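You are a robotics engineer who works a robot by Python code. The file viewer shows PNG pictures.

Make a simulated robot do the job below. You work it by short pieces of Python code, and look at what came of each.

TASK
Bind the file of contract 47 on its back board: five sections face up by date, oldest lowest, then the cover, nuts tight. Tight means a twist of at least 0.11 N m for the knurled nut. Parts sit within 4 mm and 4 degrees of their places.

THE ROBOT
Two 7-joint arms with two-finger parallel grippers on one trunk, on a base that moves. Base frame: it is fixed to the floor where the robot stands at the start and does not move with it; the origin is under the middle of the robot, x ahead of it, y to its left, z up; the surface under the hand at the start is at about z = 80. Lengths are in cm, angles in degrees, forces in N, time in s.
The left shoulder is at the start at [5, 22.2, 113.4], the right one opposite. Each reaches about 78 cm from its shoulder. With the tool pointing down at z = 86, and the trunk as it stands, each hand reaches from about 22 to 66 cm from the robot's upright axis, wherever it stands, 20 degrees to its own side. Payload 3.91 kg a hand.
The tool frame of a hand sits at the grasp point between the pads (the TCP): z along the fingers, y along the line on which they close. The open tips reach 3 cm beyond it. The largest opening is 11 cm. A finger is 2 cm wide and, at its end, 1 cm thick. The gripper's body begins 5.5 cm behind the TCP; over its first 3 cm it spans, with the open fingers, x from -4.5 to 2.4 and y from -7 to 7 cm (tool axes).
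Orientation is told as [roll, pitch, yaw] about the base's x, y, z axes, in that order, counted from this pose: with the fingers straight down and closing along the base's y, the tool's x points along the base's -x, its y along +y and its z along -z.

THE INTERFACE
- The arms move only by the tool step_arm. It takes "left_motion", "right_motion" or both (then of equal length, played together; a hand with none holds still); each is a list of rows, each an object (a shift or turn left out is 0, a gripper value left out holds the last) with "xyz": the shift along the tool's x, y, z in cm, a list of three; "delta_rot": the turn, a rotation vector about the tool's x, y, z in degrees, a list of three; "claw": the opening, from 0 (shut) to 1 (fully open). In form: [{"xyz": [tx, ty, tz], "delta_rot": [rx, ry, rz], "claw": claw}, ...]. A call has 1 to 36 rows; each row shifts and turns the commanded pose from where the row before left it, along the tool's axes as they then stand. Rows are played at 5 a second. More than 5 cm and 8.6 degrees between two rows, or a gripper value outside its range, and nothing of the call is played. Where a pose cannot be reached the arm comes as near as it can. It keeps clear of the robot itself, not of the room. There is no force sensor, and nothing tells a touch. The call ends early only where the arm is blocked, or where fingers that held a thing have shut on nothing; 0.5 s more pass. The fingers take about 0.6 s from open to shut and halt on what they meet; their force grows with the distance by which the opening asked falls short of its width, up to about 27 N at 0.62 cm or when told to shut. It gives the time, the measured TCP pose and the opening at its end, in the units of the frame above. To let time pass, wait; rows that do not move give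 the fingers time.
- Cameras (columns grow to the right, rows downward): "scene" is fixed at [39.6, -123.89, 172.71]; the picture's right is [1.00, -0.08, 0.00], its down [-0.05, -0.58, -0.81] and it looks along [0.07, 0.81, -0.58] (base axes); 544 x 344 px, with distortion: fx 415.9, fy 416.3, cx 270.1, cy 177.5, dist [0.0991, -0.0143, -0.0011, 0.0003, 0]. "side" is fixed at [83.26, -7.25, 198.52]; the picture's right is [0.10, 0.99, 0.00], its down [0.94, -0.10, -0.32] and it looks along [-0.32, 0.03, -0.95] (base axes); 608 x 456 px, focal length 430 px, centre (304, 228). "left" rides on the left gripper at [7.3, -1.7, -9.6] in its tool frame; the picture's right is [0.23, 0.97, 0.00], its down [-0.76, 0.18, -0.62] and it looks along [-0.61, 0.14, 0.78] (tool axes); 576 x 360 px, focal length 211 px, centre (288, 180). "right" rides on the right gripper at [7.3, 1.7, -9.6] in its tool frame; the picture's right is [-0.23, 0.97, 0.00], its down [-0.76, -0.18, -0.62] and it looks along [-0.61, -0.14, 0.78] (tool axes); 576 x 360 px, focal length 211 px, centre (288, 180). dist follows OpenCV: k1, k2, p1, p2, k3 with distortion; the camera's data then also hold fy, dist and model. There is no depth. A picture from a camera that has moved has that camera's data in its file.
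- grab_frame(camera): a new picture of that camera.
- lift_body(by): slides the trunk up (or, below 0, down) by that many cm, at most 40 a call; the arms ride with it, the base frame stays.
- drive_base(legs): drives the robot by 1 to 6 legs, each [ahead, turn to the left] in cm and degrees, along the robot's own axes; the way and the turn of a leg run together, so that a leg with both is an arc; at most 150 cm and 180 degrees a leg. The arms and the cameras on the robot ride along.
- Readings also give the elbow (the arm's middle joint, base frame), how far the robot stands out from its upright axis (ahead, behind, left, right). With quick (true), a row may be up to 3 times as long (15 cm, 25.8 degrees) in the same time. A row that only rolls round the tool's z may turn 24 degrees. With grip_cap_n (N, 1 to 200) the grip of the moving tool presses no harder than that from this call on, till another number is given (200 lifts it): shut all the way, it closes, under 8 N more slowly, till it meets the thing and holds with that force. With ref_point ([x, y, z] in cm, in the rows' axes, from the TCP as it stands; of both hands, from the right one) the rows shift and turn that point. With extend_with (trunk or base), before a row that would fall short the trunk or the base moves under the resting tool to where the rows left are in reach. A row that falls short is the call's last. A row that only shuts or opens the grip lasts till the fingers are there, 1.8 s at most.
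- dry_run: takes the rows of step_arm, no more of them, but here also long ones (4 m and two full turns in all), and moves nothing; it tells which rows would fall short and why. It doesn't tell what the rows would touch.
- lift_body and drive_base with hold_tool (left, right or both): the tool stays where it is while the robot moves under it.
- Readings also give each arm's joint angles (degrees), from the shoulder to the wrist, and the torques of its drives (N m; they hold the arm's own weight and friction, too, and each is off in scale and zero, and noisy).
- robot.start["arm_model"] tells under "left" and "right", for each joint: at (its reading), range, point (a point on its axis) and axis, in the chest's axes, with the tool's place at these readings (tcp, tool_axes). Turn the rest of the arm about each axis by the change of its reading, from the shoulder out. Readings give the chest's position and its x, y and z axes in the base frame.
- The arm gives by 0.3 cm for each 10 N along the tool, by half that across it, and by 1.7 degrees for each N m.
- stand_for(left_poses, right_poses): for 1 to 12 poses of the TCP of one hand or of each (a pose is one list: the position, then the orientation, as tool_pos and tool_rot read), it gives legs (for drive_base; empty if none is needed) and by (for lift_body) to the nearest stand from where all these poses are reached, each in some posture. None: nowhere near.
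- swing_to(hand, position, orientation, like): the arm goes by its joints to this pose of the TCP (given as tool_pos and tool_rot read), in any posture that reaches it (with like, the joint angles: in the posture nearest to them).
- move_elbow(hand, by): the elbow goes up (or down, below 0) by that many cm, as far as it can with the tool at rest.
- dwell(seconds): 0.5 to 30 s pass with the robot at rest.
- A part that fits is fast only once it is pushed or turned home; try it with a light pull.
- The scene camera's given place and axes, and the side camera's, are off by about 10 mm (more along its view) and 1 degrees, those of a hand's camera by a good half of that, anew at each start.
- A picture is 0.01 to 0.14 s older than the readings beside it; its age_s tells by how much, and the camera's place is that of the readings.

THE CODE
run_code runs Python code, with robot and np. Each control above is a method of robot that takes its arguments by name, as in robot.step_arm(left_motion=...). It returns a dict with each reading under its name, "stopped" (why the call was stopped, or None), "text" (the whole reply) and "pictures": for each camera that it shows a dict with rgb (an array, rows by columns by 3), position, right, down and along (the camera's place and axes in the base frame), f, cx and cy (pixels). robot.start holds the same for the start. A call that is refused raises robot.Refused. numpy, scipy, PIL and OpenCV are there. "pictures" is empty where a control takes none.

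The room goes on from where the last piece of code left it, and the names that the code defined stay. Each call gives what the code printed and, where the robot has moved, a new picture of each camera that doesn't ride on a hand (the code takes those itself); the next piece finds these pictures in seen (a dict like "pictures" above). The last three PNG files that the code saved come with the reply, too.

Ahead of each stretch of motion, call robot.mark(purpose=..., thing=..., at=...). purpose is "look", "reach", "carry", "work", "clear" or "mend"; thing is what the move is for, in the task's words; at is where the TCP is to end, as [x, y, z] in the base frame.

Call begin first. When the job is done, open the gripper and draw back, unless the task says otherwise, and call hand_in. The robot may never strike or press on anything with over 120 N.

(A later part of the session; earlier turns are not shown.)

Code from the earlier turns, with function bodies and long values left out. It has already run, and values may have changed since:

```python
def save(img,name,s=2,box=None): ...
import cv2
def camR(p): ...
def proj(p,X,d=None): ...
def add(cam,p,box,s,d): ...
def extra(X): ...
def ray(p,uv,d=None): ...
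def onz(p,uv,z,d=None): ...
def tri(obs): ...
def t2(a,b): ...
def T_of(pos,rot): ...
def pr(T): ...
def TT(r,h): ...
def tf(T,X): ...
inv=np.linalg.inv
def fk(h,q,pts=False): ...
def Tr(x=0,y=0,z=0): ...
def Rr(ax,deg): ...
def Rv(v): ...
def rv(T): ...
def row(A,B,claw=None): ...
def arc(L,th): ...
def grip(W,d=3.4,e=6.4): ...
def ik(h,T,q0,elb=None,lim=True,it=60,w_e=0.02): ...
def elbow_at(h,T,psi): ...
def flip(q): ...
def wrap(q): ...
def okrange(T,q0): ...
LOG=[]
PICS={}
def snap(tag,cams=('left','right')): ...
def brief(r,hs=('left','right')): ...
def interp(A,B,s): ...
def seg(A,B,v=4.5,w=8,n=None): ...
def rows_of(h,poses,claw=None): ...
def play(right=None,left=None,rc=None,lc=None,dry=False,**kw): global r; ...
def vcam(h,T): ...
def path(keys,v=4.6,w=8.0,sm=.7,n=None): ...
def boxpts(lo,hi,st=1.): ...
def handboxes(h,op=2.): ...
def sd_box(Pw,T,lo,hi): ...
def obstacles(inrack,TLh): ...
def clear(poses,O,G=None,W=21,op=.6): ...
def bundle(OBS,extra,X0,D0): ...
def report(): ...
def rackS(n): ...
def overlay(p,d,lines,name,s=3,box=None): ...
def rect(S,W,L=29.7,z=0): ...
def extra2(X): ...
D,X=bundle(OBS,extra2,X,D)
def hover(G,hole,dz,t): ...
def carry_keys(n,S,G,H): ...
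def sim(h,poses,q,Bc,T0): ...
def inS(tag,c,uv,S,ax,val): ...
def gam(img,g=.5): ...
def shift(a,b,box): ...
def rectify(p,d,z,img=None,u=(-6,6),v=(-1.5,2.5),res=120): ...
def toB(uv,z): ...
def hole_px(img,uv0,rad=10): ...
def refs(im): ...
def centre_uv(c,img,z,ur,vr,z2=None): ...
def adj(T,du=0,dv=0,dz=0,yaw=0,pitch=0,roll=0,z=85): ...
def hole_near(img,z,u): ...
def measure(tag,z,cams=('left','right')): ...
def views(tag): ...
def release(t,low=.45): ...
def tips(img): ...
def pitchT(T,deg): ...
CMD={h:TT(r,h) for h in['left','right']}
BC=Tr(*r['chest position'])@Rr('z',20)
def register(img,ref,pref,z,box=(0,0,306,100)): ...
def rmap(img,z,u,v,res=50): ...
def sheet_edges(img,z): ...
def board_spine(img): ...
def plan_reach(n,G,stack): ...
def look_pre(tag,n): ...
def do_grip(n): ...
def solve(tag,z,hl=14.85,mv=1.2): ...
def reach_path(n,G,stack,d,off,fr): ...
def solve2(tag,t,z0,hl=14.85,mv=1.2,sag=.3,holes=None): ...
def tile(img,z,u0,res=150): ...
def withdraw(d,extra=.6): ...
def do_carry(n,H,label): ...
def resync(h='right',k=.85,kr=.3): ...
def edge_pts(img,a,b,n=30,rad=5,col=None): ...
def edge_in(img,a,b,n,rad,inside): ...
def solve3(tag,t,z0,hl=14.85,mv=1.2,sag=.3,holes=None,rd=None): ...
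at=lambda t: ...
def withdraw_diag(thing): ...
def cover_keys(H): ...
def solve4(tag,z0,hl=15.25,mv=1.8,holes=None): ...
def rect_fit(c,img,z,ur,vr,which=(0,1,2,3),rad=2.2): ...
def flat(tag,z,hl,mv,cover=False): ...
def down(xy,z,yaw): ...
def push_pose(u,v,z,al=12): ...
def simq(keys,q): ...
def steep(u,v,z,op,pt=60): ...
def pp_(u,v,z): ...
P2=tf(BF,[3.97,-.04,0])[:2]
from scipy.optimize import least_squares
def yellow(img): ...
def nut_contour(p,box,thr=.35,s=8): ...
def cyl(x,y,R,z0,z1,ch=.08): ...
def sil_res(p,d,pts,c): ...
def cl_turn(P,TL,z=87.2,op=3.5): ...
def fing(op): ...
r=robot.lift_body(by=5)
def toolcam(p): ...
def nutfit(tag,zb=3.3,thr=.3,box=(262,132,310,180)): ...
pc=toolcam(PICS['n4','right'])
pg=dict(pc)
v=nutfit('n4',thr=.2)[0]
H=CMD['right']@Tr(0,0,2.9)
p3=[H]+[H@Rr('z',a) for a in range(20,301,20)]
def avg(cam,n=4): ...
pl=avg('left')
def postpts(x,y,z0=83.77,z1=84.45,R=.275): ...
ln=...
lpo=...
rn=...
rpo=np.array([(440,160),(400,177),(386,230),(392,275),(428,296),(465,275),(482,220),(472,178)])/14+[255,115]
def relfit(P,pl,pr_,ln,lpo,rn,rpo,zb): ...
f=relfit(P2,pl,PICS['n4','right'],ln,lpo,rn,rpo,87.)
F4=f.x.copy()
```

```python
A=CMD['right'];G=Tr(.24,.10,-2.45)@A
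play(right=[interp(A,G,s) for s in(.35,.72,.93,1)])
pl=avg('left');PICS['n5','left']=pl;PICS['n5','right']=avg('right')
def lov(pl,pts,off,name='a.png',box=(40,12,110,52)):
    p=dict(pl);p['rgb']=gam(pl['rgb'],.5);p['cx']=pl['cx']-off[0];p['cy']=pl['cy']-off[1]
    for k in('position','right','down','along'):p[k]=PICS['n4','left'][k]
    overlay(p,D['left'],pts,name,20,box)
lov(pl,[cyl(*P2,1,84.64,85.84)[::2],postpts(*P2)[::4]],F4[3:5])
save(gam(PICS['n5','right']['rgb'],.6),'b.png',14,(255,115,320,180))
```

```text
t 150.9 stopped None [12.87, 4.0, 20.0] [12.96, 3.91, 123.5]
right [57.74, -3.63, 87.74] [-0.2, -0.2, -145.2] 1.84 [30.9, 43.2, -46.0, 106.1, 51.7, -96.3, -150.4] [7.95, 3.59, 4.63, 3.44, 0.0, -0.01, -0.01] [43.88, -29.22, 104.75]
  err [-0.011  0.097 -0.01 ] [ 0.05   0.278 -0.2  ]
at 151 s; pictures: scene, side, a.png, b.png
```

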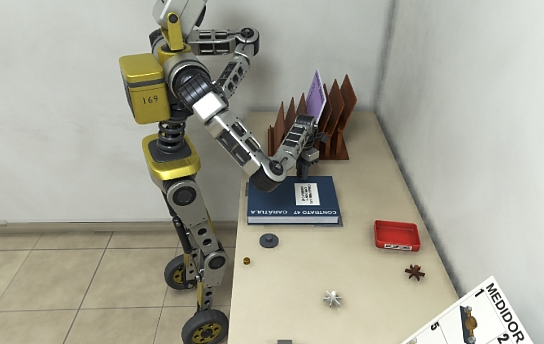

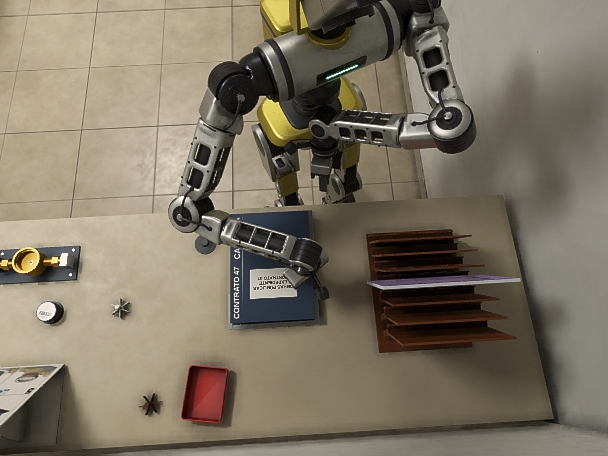

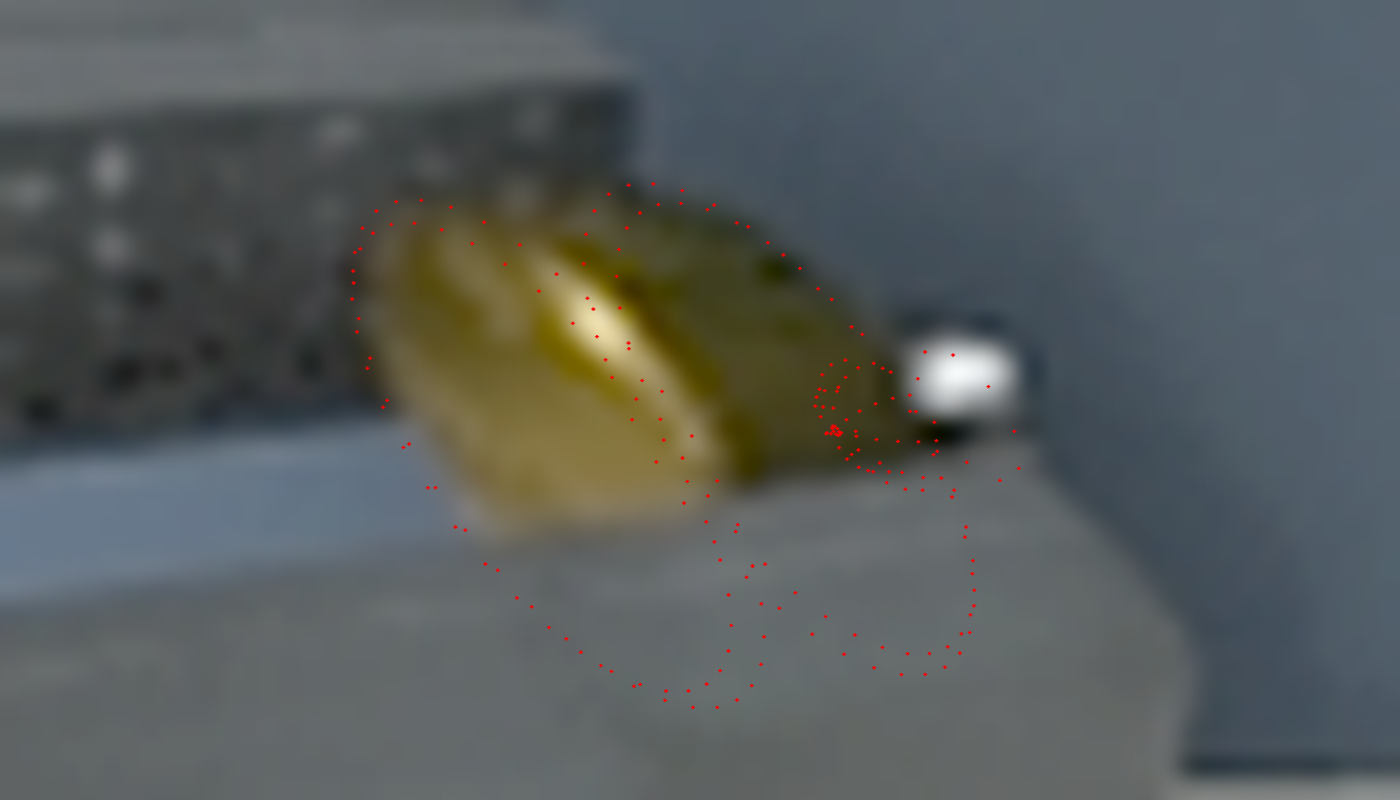

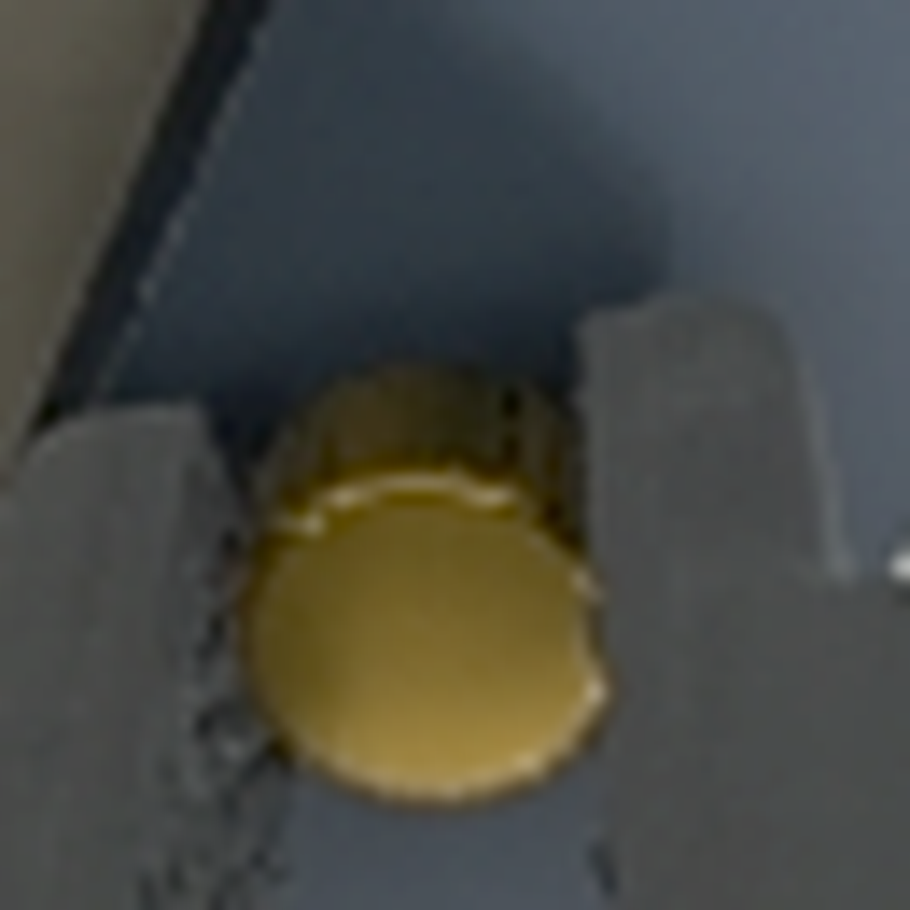

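```python
def wrench(r,r0):
    q=np.array(r['right_joint angles']);F,p,a=fk('right',q,True)
    tip=tf(F,np.array([0,0,2.8]));Rb=BC[:3,:3]
    J=np.c_[np.cross(a,tip-p)@Rb.T/100,a@F[:3,2]]
    w=1/np.array([.5,.5,.3,.25,.08,.08,.06])
    t0=np.mean([x['right_joint torques'] for x in r0],0)
    return np.linalg.lstsq(J*w[:,None],(np.array(r['right_joint torques'])-t0)*w,rcond=None)[0]
R0=[LOG[-2],LOG[-1]]
def track(p,p0,T0,Tg,mask_pts):
    # tool pose against the cover plane by direct image alignment
    g0=cv2.GaussianBlur(p0['rgb'].mean(2).astype(np.float32),(0,0),.8);g1=cv2.GaussianBlur(p['rgb'].mean(2).astype(np.float32),(0,0),.8)
    from scipy.ndimage import map_coordinates as mc
    def vis(u): return (u[:,0]>3)&(u[:,0]<572)&(u[:,1]>3)&(u[:,1]<250-.16*u[:,0])&~((u[:,0]>215)&(u[:,0]<355)&(u[:,1]>122))
    u0=proj(vcam('right',T0),mask_pts,D['right']);u1=proj(vcam('right',Tg),mask_pts,D['right']);m=vis(u0)&vis(u1)
    X_=mask_pts[m];a=np.log(mc(g0,(u0[m]-.5).T[::-1],order=1)+10)
    def res(v):
        T=Tr(*v[:3])@Tg@Rr('z',v[3]);u=proj(vcam('right',T),X_,D['right'])
        return np.log(mc(g1,(u-.5).T[::-1],order=1,mode='nearest')+10)-a-v[4]-v[5]*(X_[:,0]-58)-v[6]*(X_[:,1]+10)
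    f=least_squares(res,np.zeros(7),diff_step=None,x_scale=[.1,.1,.1,.5,.1,.01,.01],loss='soft_l1',f_scale=.1)
    return f.x[:4],m.sum(),np.std(f.fun)
gx,gy=np.meshgrid(np.arange(48,70,.1),np.arange(-20,-1.5,.1));CP=np.c_[gx.ravel(),gy.ravel(),np.full(gx.size,83.77)]
T5=CMD['right'].copy()
A=CMD['right'];G=Tr(0,0,-.55)@A
play(right=[interp(A,G,s) for s in(.4,.75,1)])
print('force by hand',wrench(r,R0))
PICS['n6','left']=avg('left');PICS['n6','right']=avg('right')
print(track(PICS['n6','right'],PICS['n5','right'],T5,CMD['right'],CP))
lov(PICS['n6','left'],[cyl(*P2,1,84.07,85.27)[::2]],F4[3:5])
save(gam(PICS['n6','right']['rgb'],.6),'b.png',14,(255,115,320,180))
```

```text
t 151.7 stopped None [12.87, 4.0, 20.0] [12.96, 3.91, 123.5]
right [57.7, -3.69, 87.31] [-0.2, -0.2, -145.2] 1.85 [30.6, 43.1, -46.3, 105.7, 51.3, -95.6, -150.6] [7.54, 3.43, 4.73, 3.2, -0.19, 0.38, -0.1] [43.87, -28.97, 104.75]
  err [-0.051  0.037  0.11 ] [ 0.05   0.278 -0.2  ]
force by hand [ 1.287  1.06  -1.786 -0.076]
(array([-0.064, -0.006,  0.05 , -0.001]), np.int64(17139), np.float64(0.020243038322908514))
at 152 s; pictures: scene, side, a.png, b.png
```

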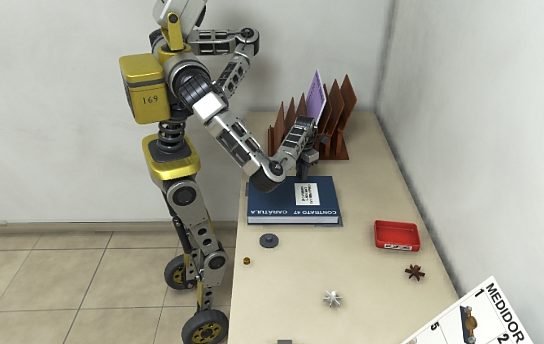

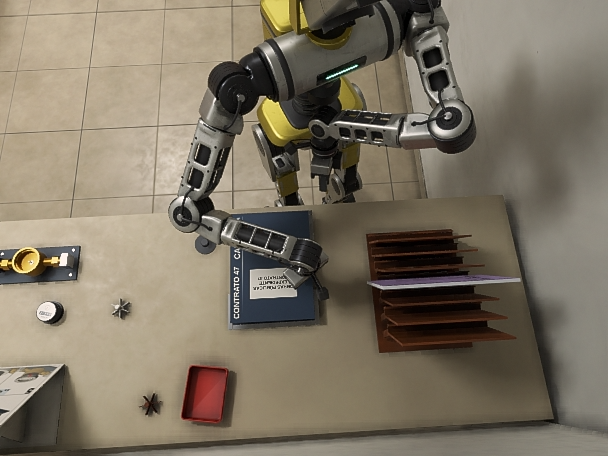

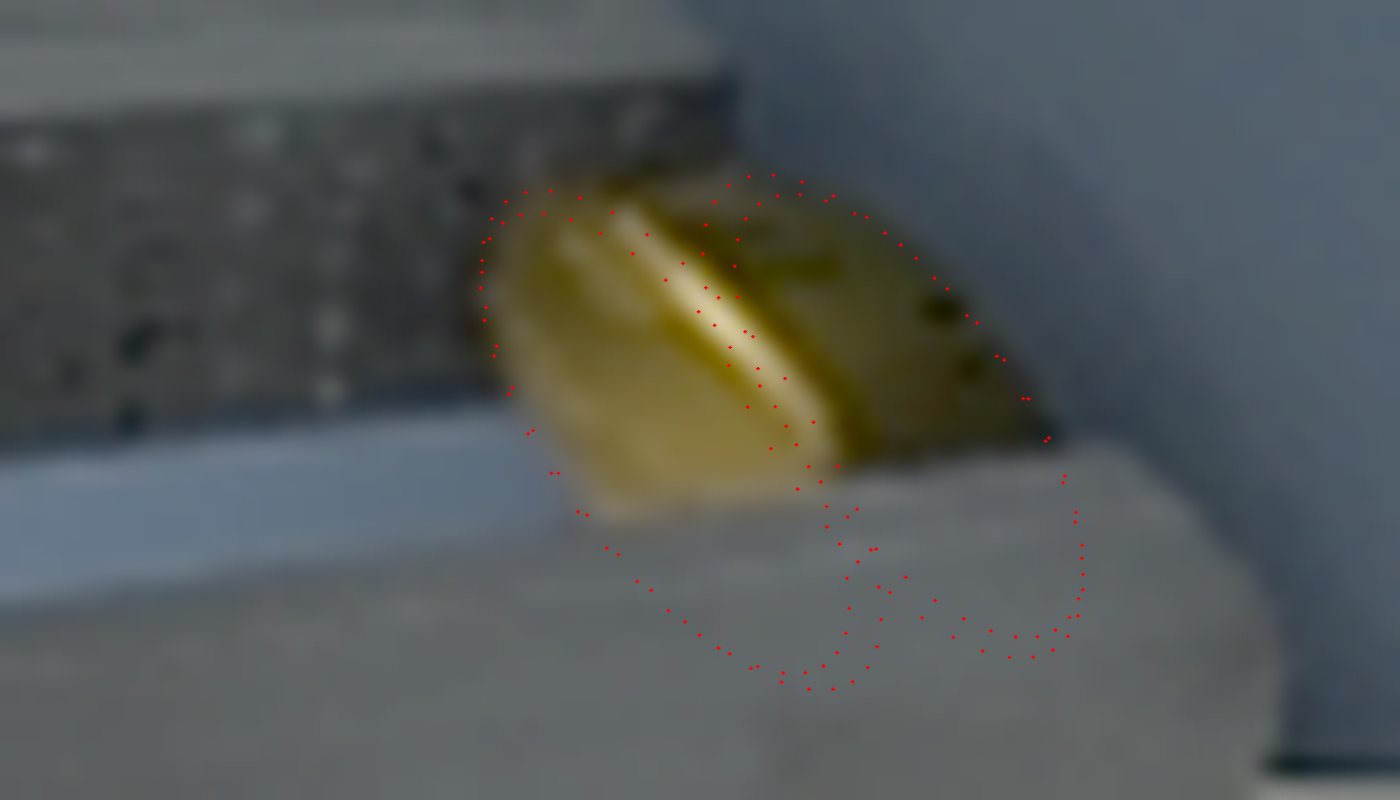

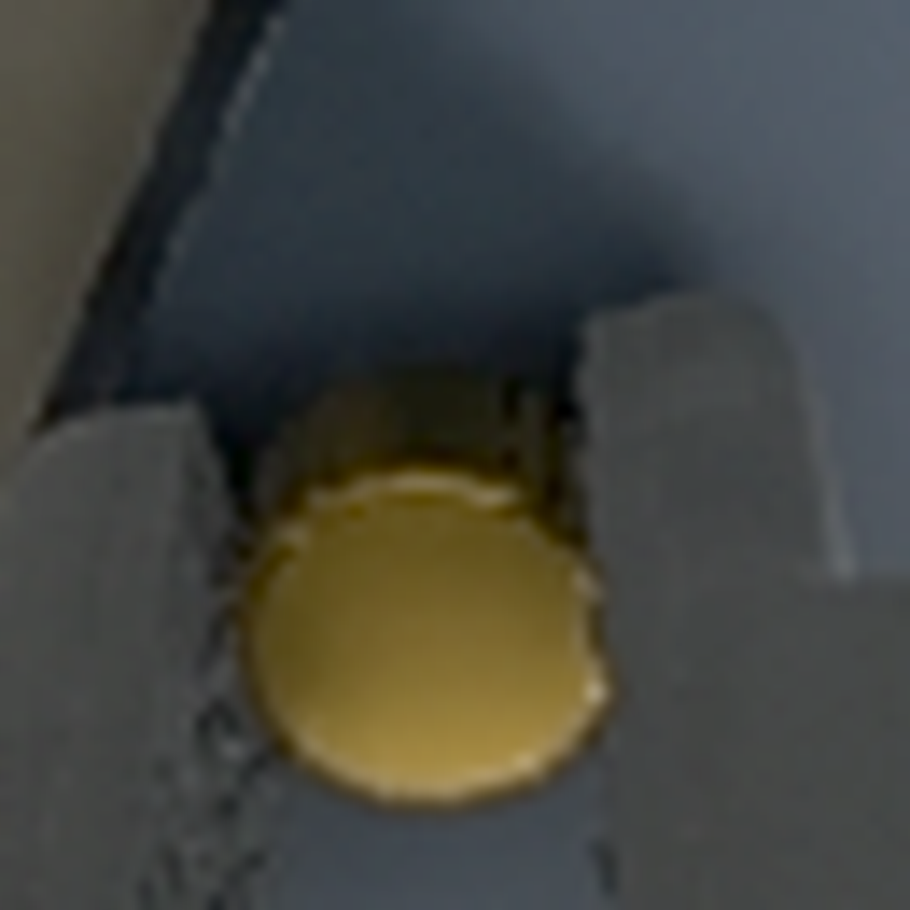

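```python
def turn(A,ang,dz,c=(-.15,0),shift=(0,0,0),step=20):
    n=int(np.ceil(abs(ang)/step))+1;w=np.ones(n);w[0]=w[-1]=.5;s=np.cumsum(w)/w.sum()
    return [Tr(*shift)@A@Tr(c[0],c[1],dz*k)@Rr('z',ang*k)@Tr(-c[0],-c[1],0) for k in s]
robot.mark(purpose='work',thing='knurled nut',at=[P2[0],P2[1],87.0])
pp=turn(CMD['right'],80,.03,shift=(-.07,-.03,-.1))
try: play(right=pp)
except robot.Refused as e: print('refused',e)
print('force by hand',wrench(r,R0))
PICS['n7','left']=avg('left');PICS['n7','right']=avg('right')
print(track(PICS['n7','right'],PICS['n5','right'],T5,CMD['right'],CP))
lov(PICS['n7','left'],[cyl(*P2,1,84.07,85.27)[::2]],F4[3:5])
save(gam(PICS['n7','right']['rgb'],.6),'b.png',14,(255,115,320,180))
```

```text
t 153.1 stopped None [12.88, 4.0, 20.0] [12.92, 3.94, 123.54]
right [57.69, -3.73, 87.28] [-0.3, 0.0, 135.4] 1.84 [21.0, 34.2, -31.3, 105.9, 40.9, -103.9, -79.5] [5.91, 4.11, 3.16, 2.5, -0.49, -0.54, -0.01] [40.6, -26.33, 100.64]
  err [0.026 0.219 0.21 ] [ 0.213 -0.211  0.4  ]
force by hand [-0.261 -2.86  -3.966 -0.014]
(array([ 0.149, -0.071,  0.061, -0.05 ]), np.int64(6600), np.float64(0.265314788844966))
at 153 s; pictures: scene, side, a.png, b.png
```

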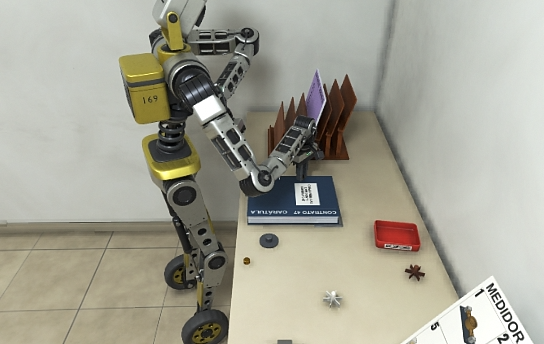

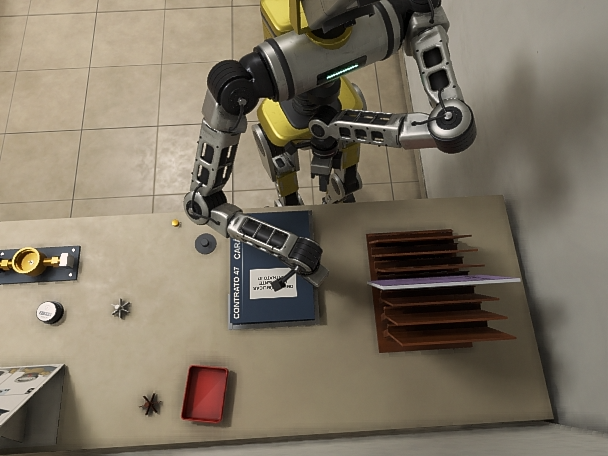

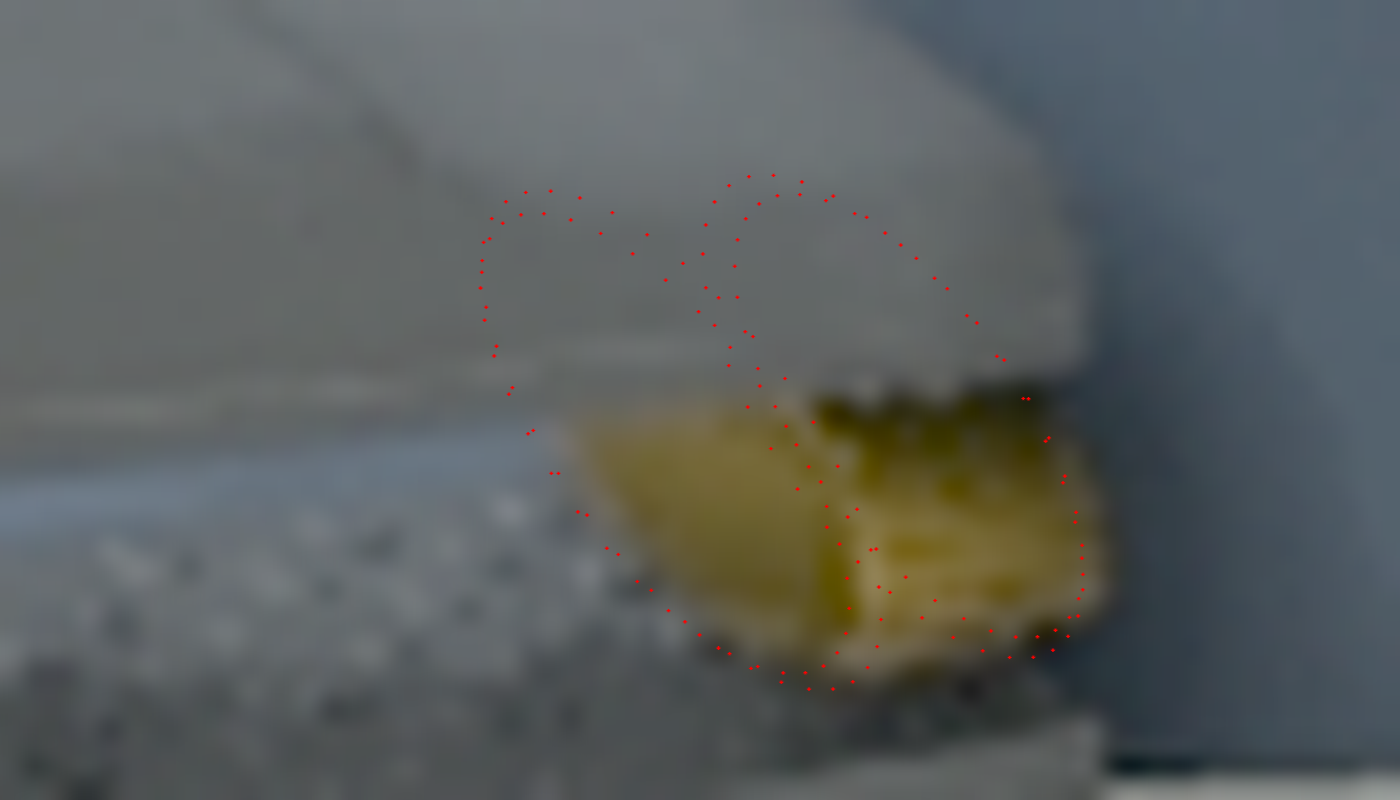

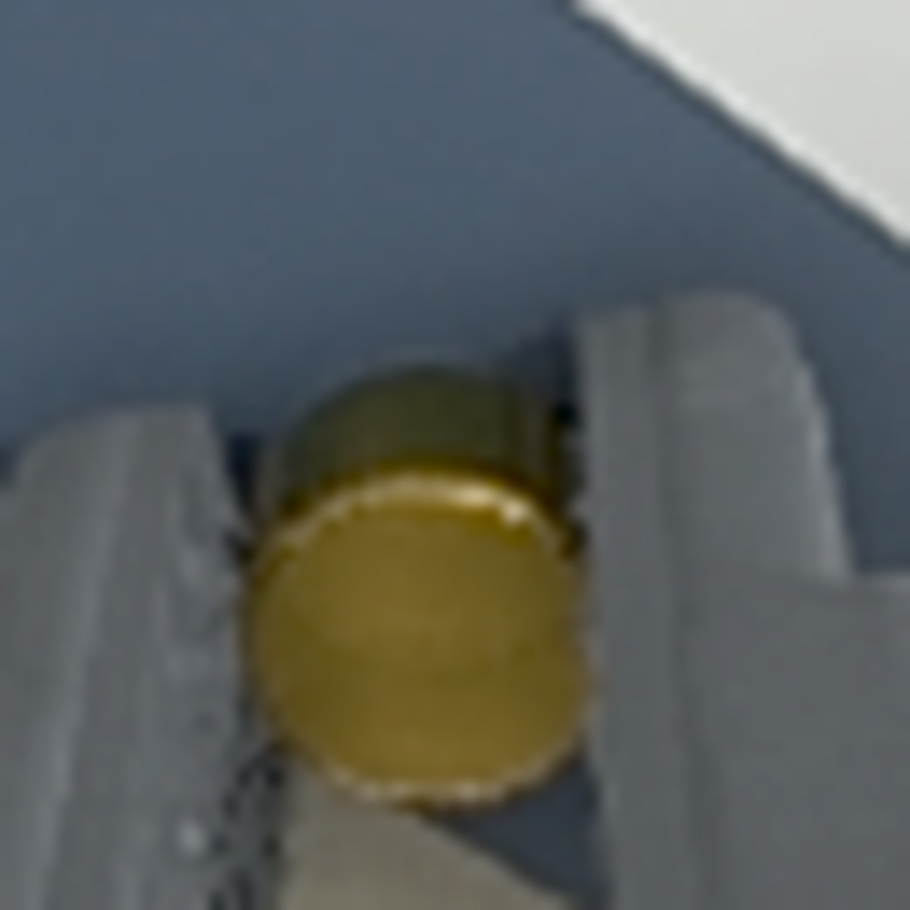

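```python
q0=np.array(r['right_joint angles']);A=CMD['right']
for up in (0,5,7,9):
    for psi in np.arange(-70,40,1.):
        e,_=elbow_at('right',inv(BC)@A,psi)
        if abs(tf(BC,e)[2]-(100.6+up))<.25:break
    q,er_,p_=ik('right',inv(BC)@A,q0,e if up else None)
    p3=turn(A,220,0);q3,e3,l3=sim('right',p3,q,BC,A)
    print(up,psi,q.round(),tf(BC,p_[3]).round(),q3[3].round(),q3[5].round(),q3[-1].round())
save(seen['scene']['rgb'],'a.png',10,(240,95,350,200))
save(seen['side']['rgb'],'b.png',10,(230,210,340,310))
```

```text
0 -46.0 [  21.   34.  -31.  106.   41. -104.  -79.] [ 41. -27. 101.] [  14.   21.  -17.  106.   26. -112.  -22.] [  12.   12.   -9.  106.   15. -115.    8.] [  12.    9.   -7.  106.   11. -115.  115.]
5 -27.0 [ 33.  45. -50. 106.  53. -93. -69.] [ 44. -30. 106.] [  24.   38.  -37.  106.   45. -100.   -5.] [  19.   32.  -29.  106.   39. -105.   29.] [  12.   11.   -9.  106.   14. -115.  117.]
7 -21.0 [ 38.  48. -58. 106.  57. -89. -67.] [ 46. -30. 108.] [ 30.  43. -46. 106.  51. -95.  -1.] [  25.   39.  -39.  106.   46. -100.   36.] [  14.   20.  -16.  106.   25. -113.  127.]
9 -15.0 [ 45.  50. -66. 106.  60. -85. -64.] [ 47. -30. 109.] [ 37.  47. -56. 106.  56. -90.   3.] [ 32.  45. -50. 106.  53. -94.  41.] [  20.   32.  -29.  106.   38. -106.  139.]
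at 153 s; pictures: a.png, b.png
```

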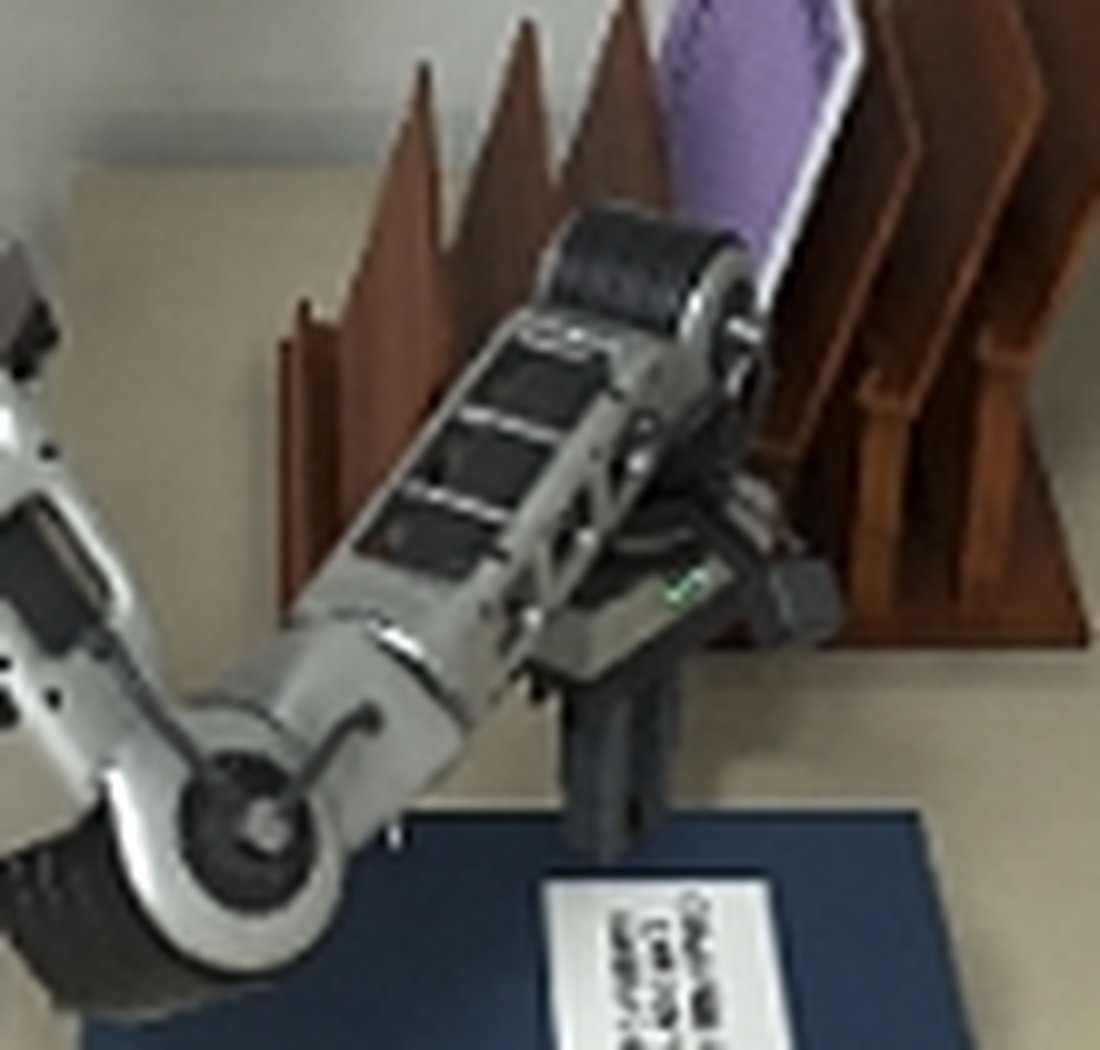

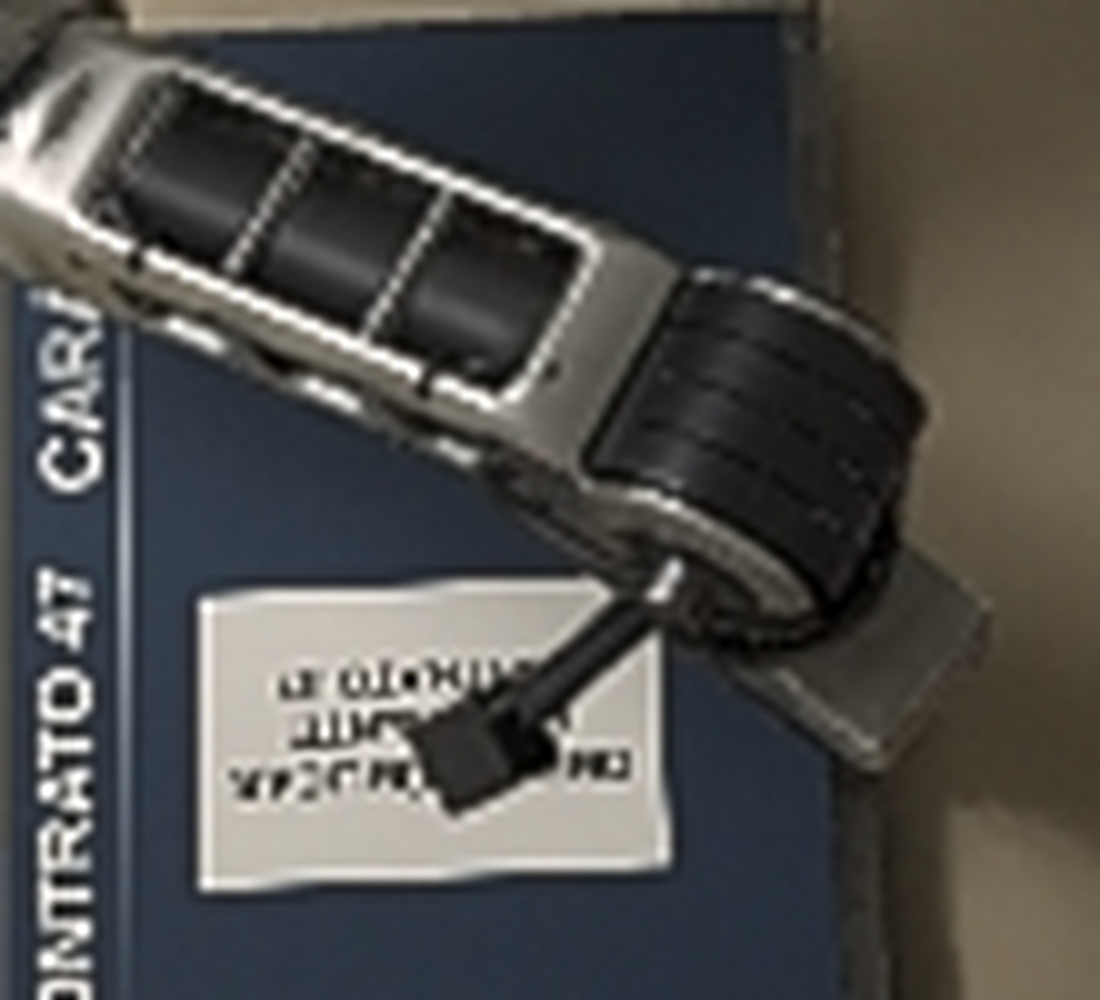

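```python
r=robot.move_elbow(hand='right',by=7);LOG.append(r);brief(r,['right'])
print('force by hand',wrench(r,R0))
assert not r['stopped']
pp=turn(CMD['right'],120,.03,c=(-.08,0),shift=(0,.05,0))
play(right=pp)
print('force by hand',wrench(r,R0))
PICS['n8','left']=avg('left');PICS['n8','right']=avg('right')
lov(PICS['n8','left'],[cyl(*P2,1,84.07,85.27)[::2]],F4[3:5])
save(gam(PICS['n8','right']['rgb'],.6),'b.png',14,(255,115,320,180))
```

```text
t 154.1 stopped None [12.87, 4.0, 20.0] [12.91, 3.94, 123.54]
right [57.69, -3.73, 87.28] [-0.3, 0.0, 135.3] 1.84 [36.4, 46.7, -54.9, 105.8, 55.2, -90.8, -67.6] [7.05, 4.96, 3.41, 2.24, -0.18, -0.42, 0.0] [45.07, -30.13, 107.04]
force by hand [-0.151 -2.266 -3.383  0.02 ]
t 155.9 stopped None [12.87, 4.0, 20.0] [12.93, 3.91, 123.55]
right [57.51, -3.68, 87.18] [-0.1, -0.3, 15.1] 1.82 [22.9, 36.6, -34.8, 106.0, 43.3, -101.9, 43.2] [5.73, 3.4, 3.32, 2.94, -0.01, -0.31, -0.02] [41.61, -27.03, 101.42]
  err [-0.02   0.183  0.14 ] [-0.019 -0.316  0.1  ]
force by hand [-1.303 -0.996 -3.313 -0.013]
at 156 s; pictures: scene, side, a.png, b.png
```

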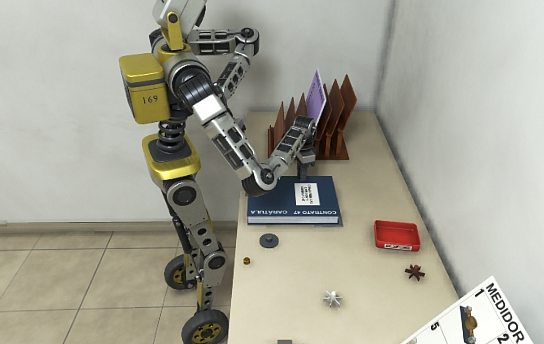

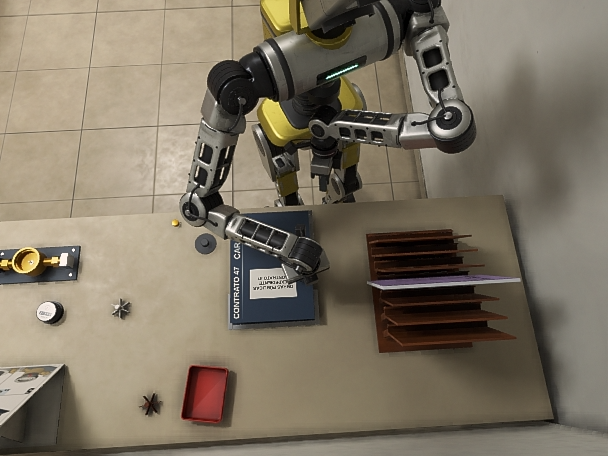

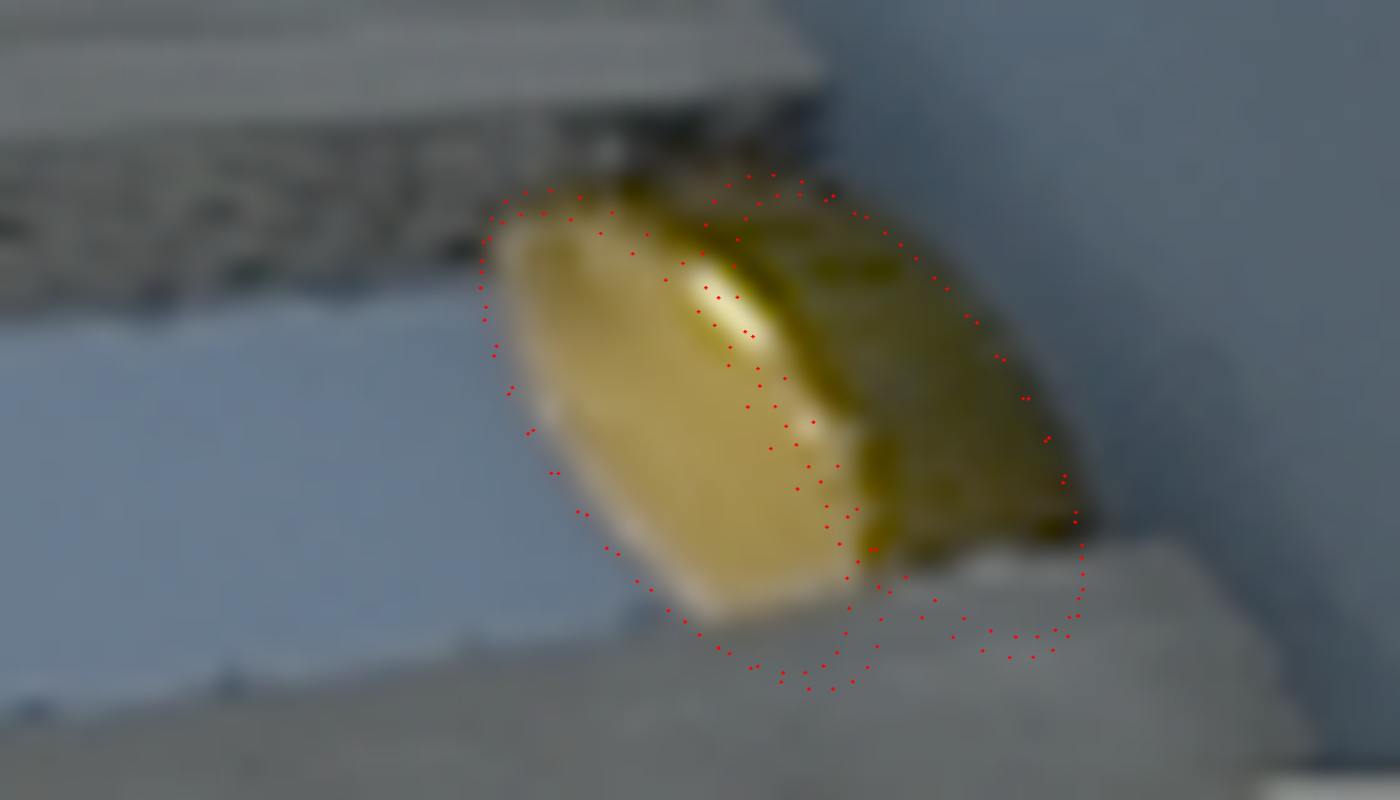

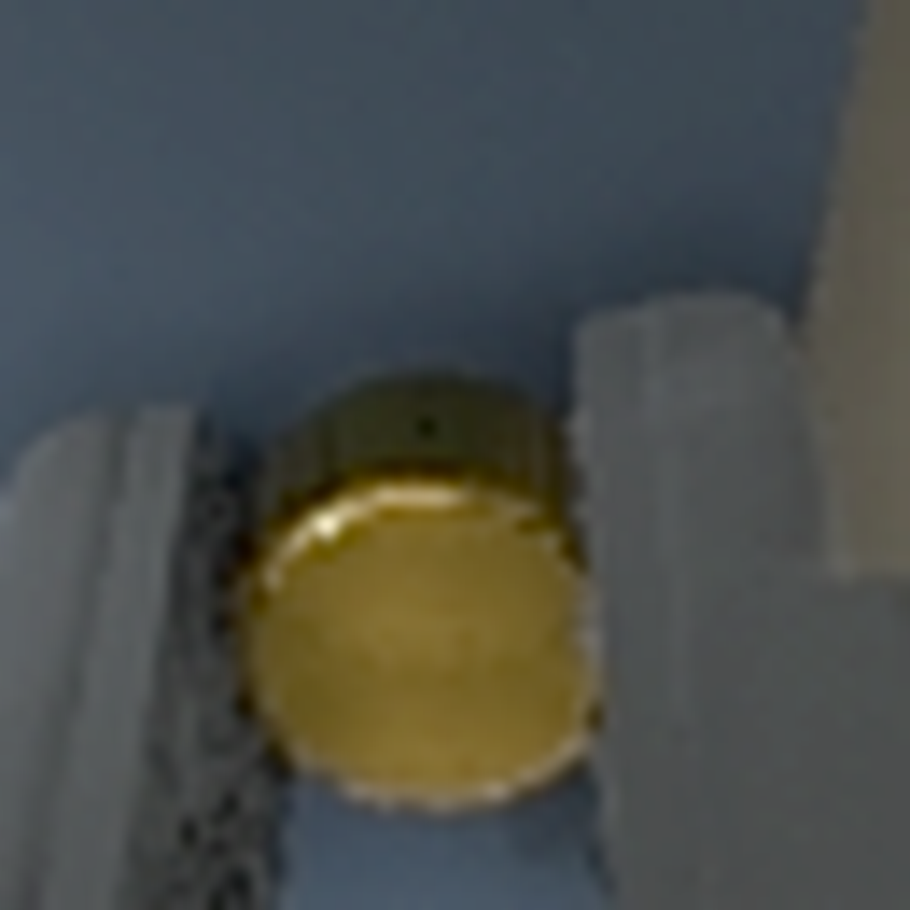

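```python
pp=turn(CMD['right'],130,.02,c=(-.08,0),shift=(.02,.02,0))
play(right=pp)
print('force by hand',wrench(r,R0))
PICS['n9','left']=avg('left');PICS['n9','right']=avg('right')
lov(PICS['n9','left'],[cyl(*P2,1,84.07,85.27)[::2]],F4[3:5])
save(gam(PICS['n9','right']['rgb'],.6),'b.png',14,(255,115,320,180))
```

```text
t 157.8 stopped None [12.87, 4.0, 20.0] [12.96, 3.94, 123.5]
right [57.69, -3.64, 87.09] [0.3, 0.2, -115.3] 1.82 [13.7, 18.9, -15.1, 106.0, 23.2, -112.9, 156.0] [5.06, 2.16, 1.91, 3.97, 0.09, -0.66, -0.01] [36.39, -20.87, 96.59]
  err [0.029 0.11  0.07 ] [ 0.054 -0.357 -0.301]
force by hand [-3.862 -0.473 -0.383 -0.011]
at 158 s; pictures: scene, side, a.png, b.png
```

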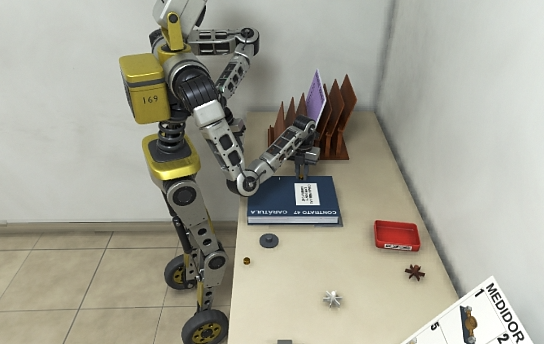

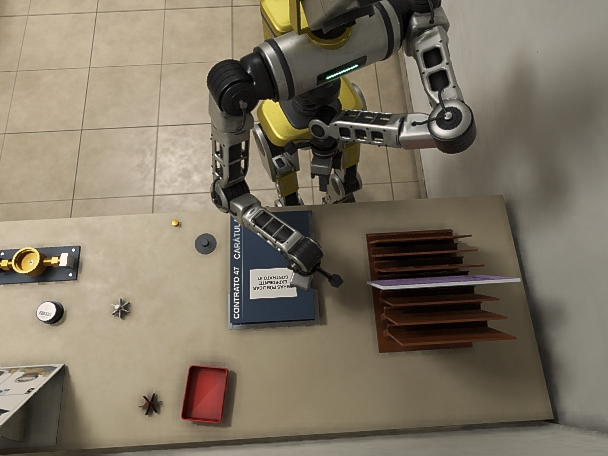

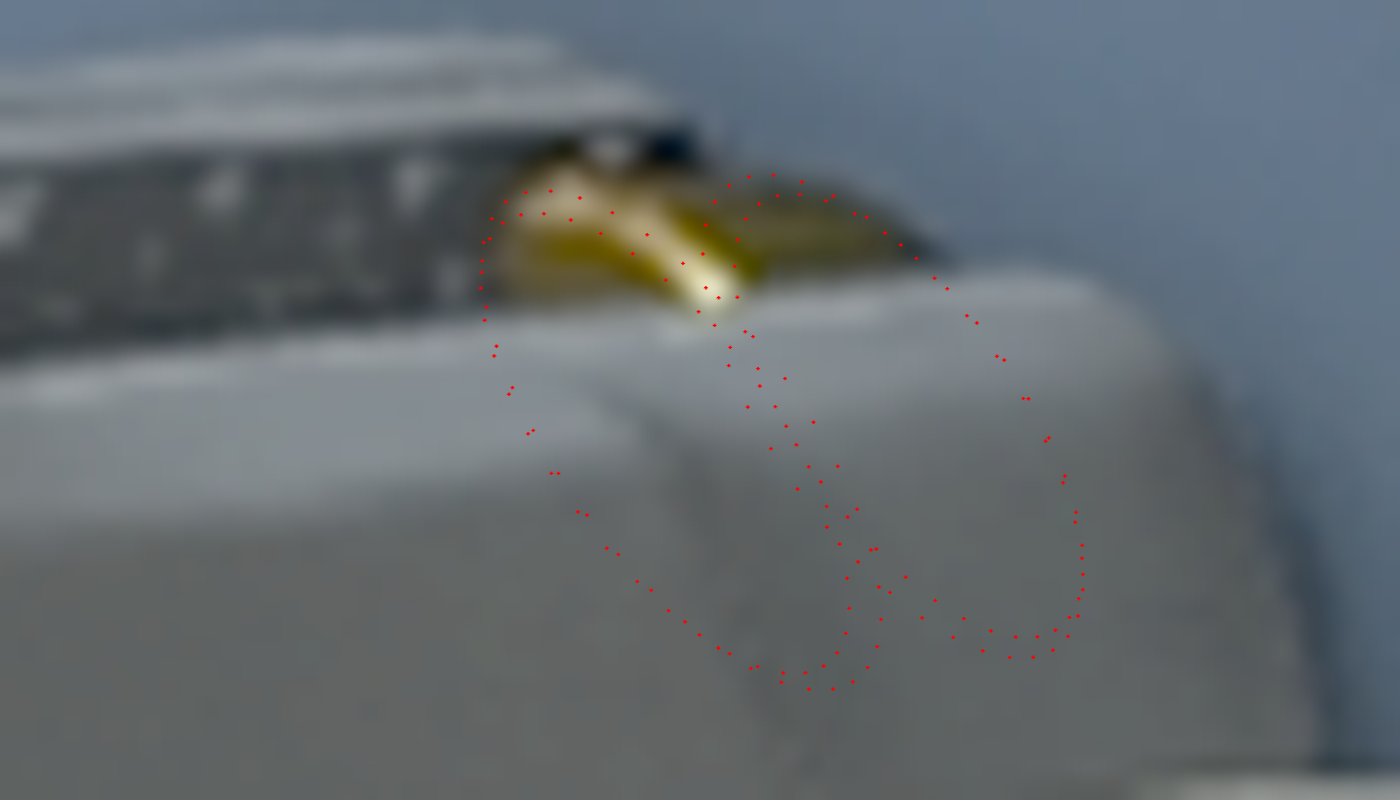

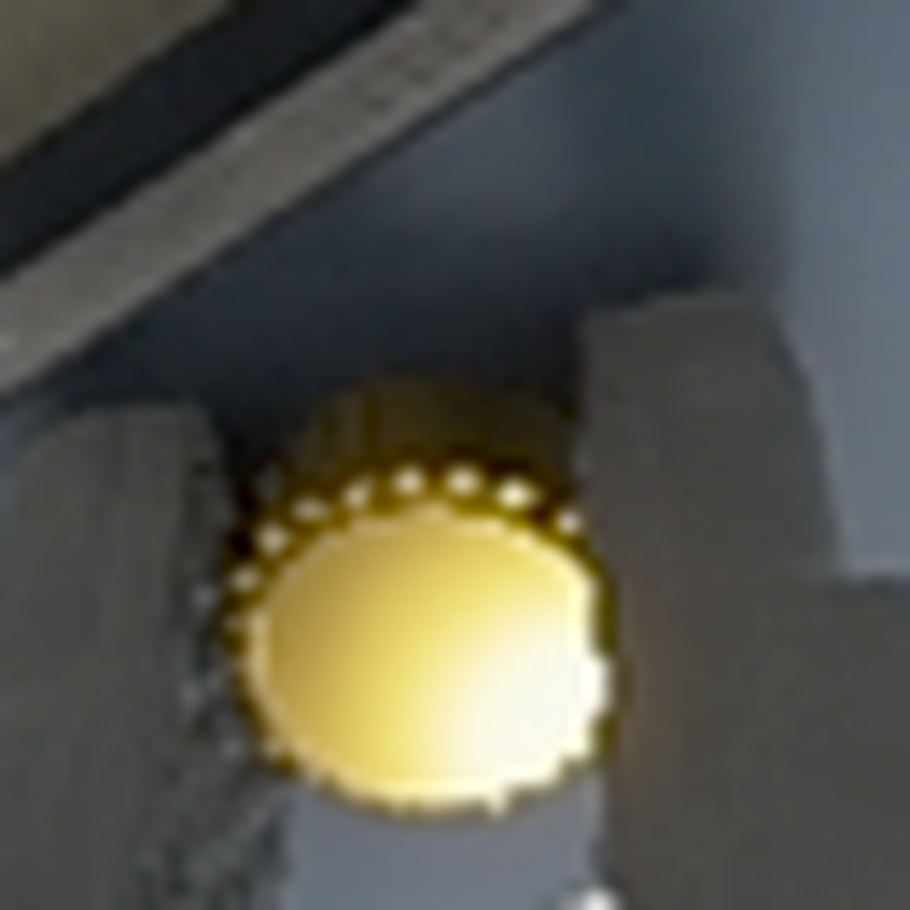

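```python
C2=np.array([57.65,-3.82])
A=CMD['right'];A2=A.copy();A2[:2,3]=C2
pp=[A]+turn(A2,-330,0,c=(0,0),step=23)
play(right=pp,rc=[3.1/11]*len(pp))
R1=[r]
PICS['n10','left']=avg('left');PICS['n10','right']=avg('right')
print(track(PICS['n10','right'],PICS['n5','right'],T5,CMD['right'],CP),pr(CMD['right']))
lov(PICS['n10','left'],[cyl(*P2,1,84.07,85.27)[::2]],F4[3:5])
save(gam(PICS['n10','right']['rgb'],.6),'b.png',14,(255,115,320,180))
```

```text
t 161.8 stopped None [12.87, 4.0, 20.0] [12.95, 3.91, 123.54]
right [57.59, -3.74, 87.01] [0.1, 0.0, -144.9] 3.1 [48.7, 50.9, -71.9, 105.9, 61.6, -82.5, -142.2] [8.51, 3.19, 5.32, 2.18, 0.13, 0.07, -0.07] [47.49, -30.34, 110.78]
  err [-0.06  0.08 -0.01] [-0.082 -0.057  0.1  ]
(array([ 0.022,  0.038,  0.011, -0.029]), np.int64(16904), np.float64(0.048969374940739926)) (array([57.65, -3.82, 87.02]), array([   0.,    0., -145.]))
at 162 s; pictures: scene, side, a.png, b.png
```

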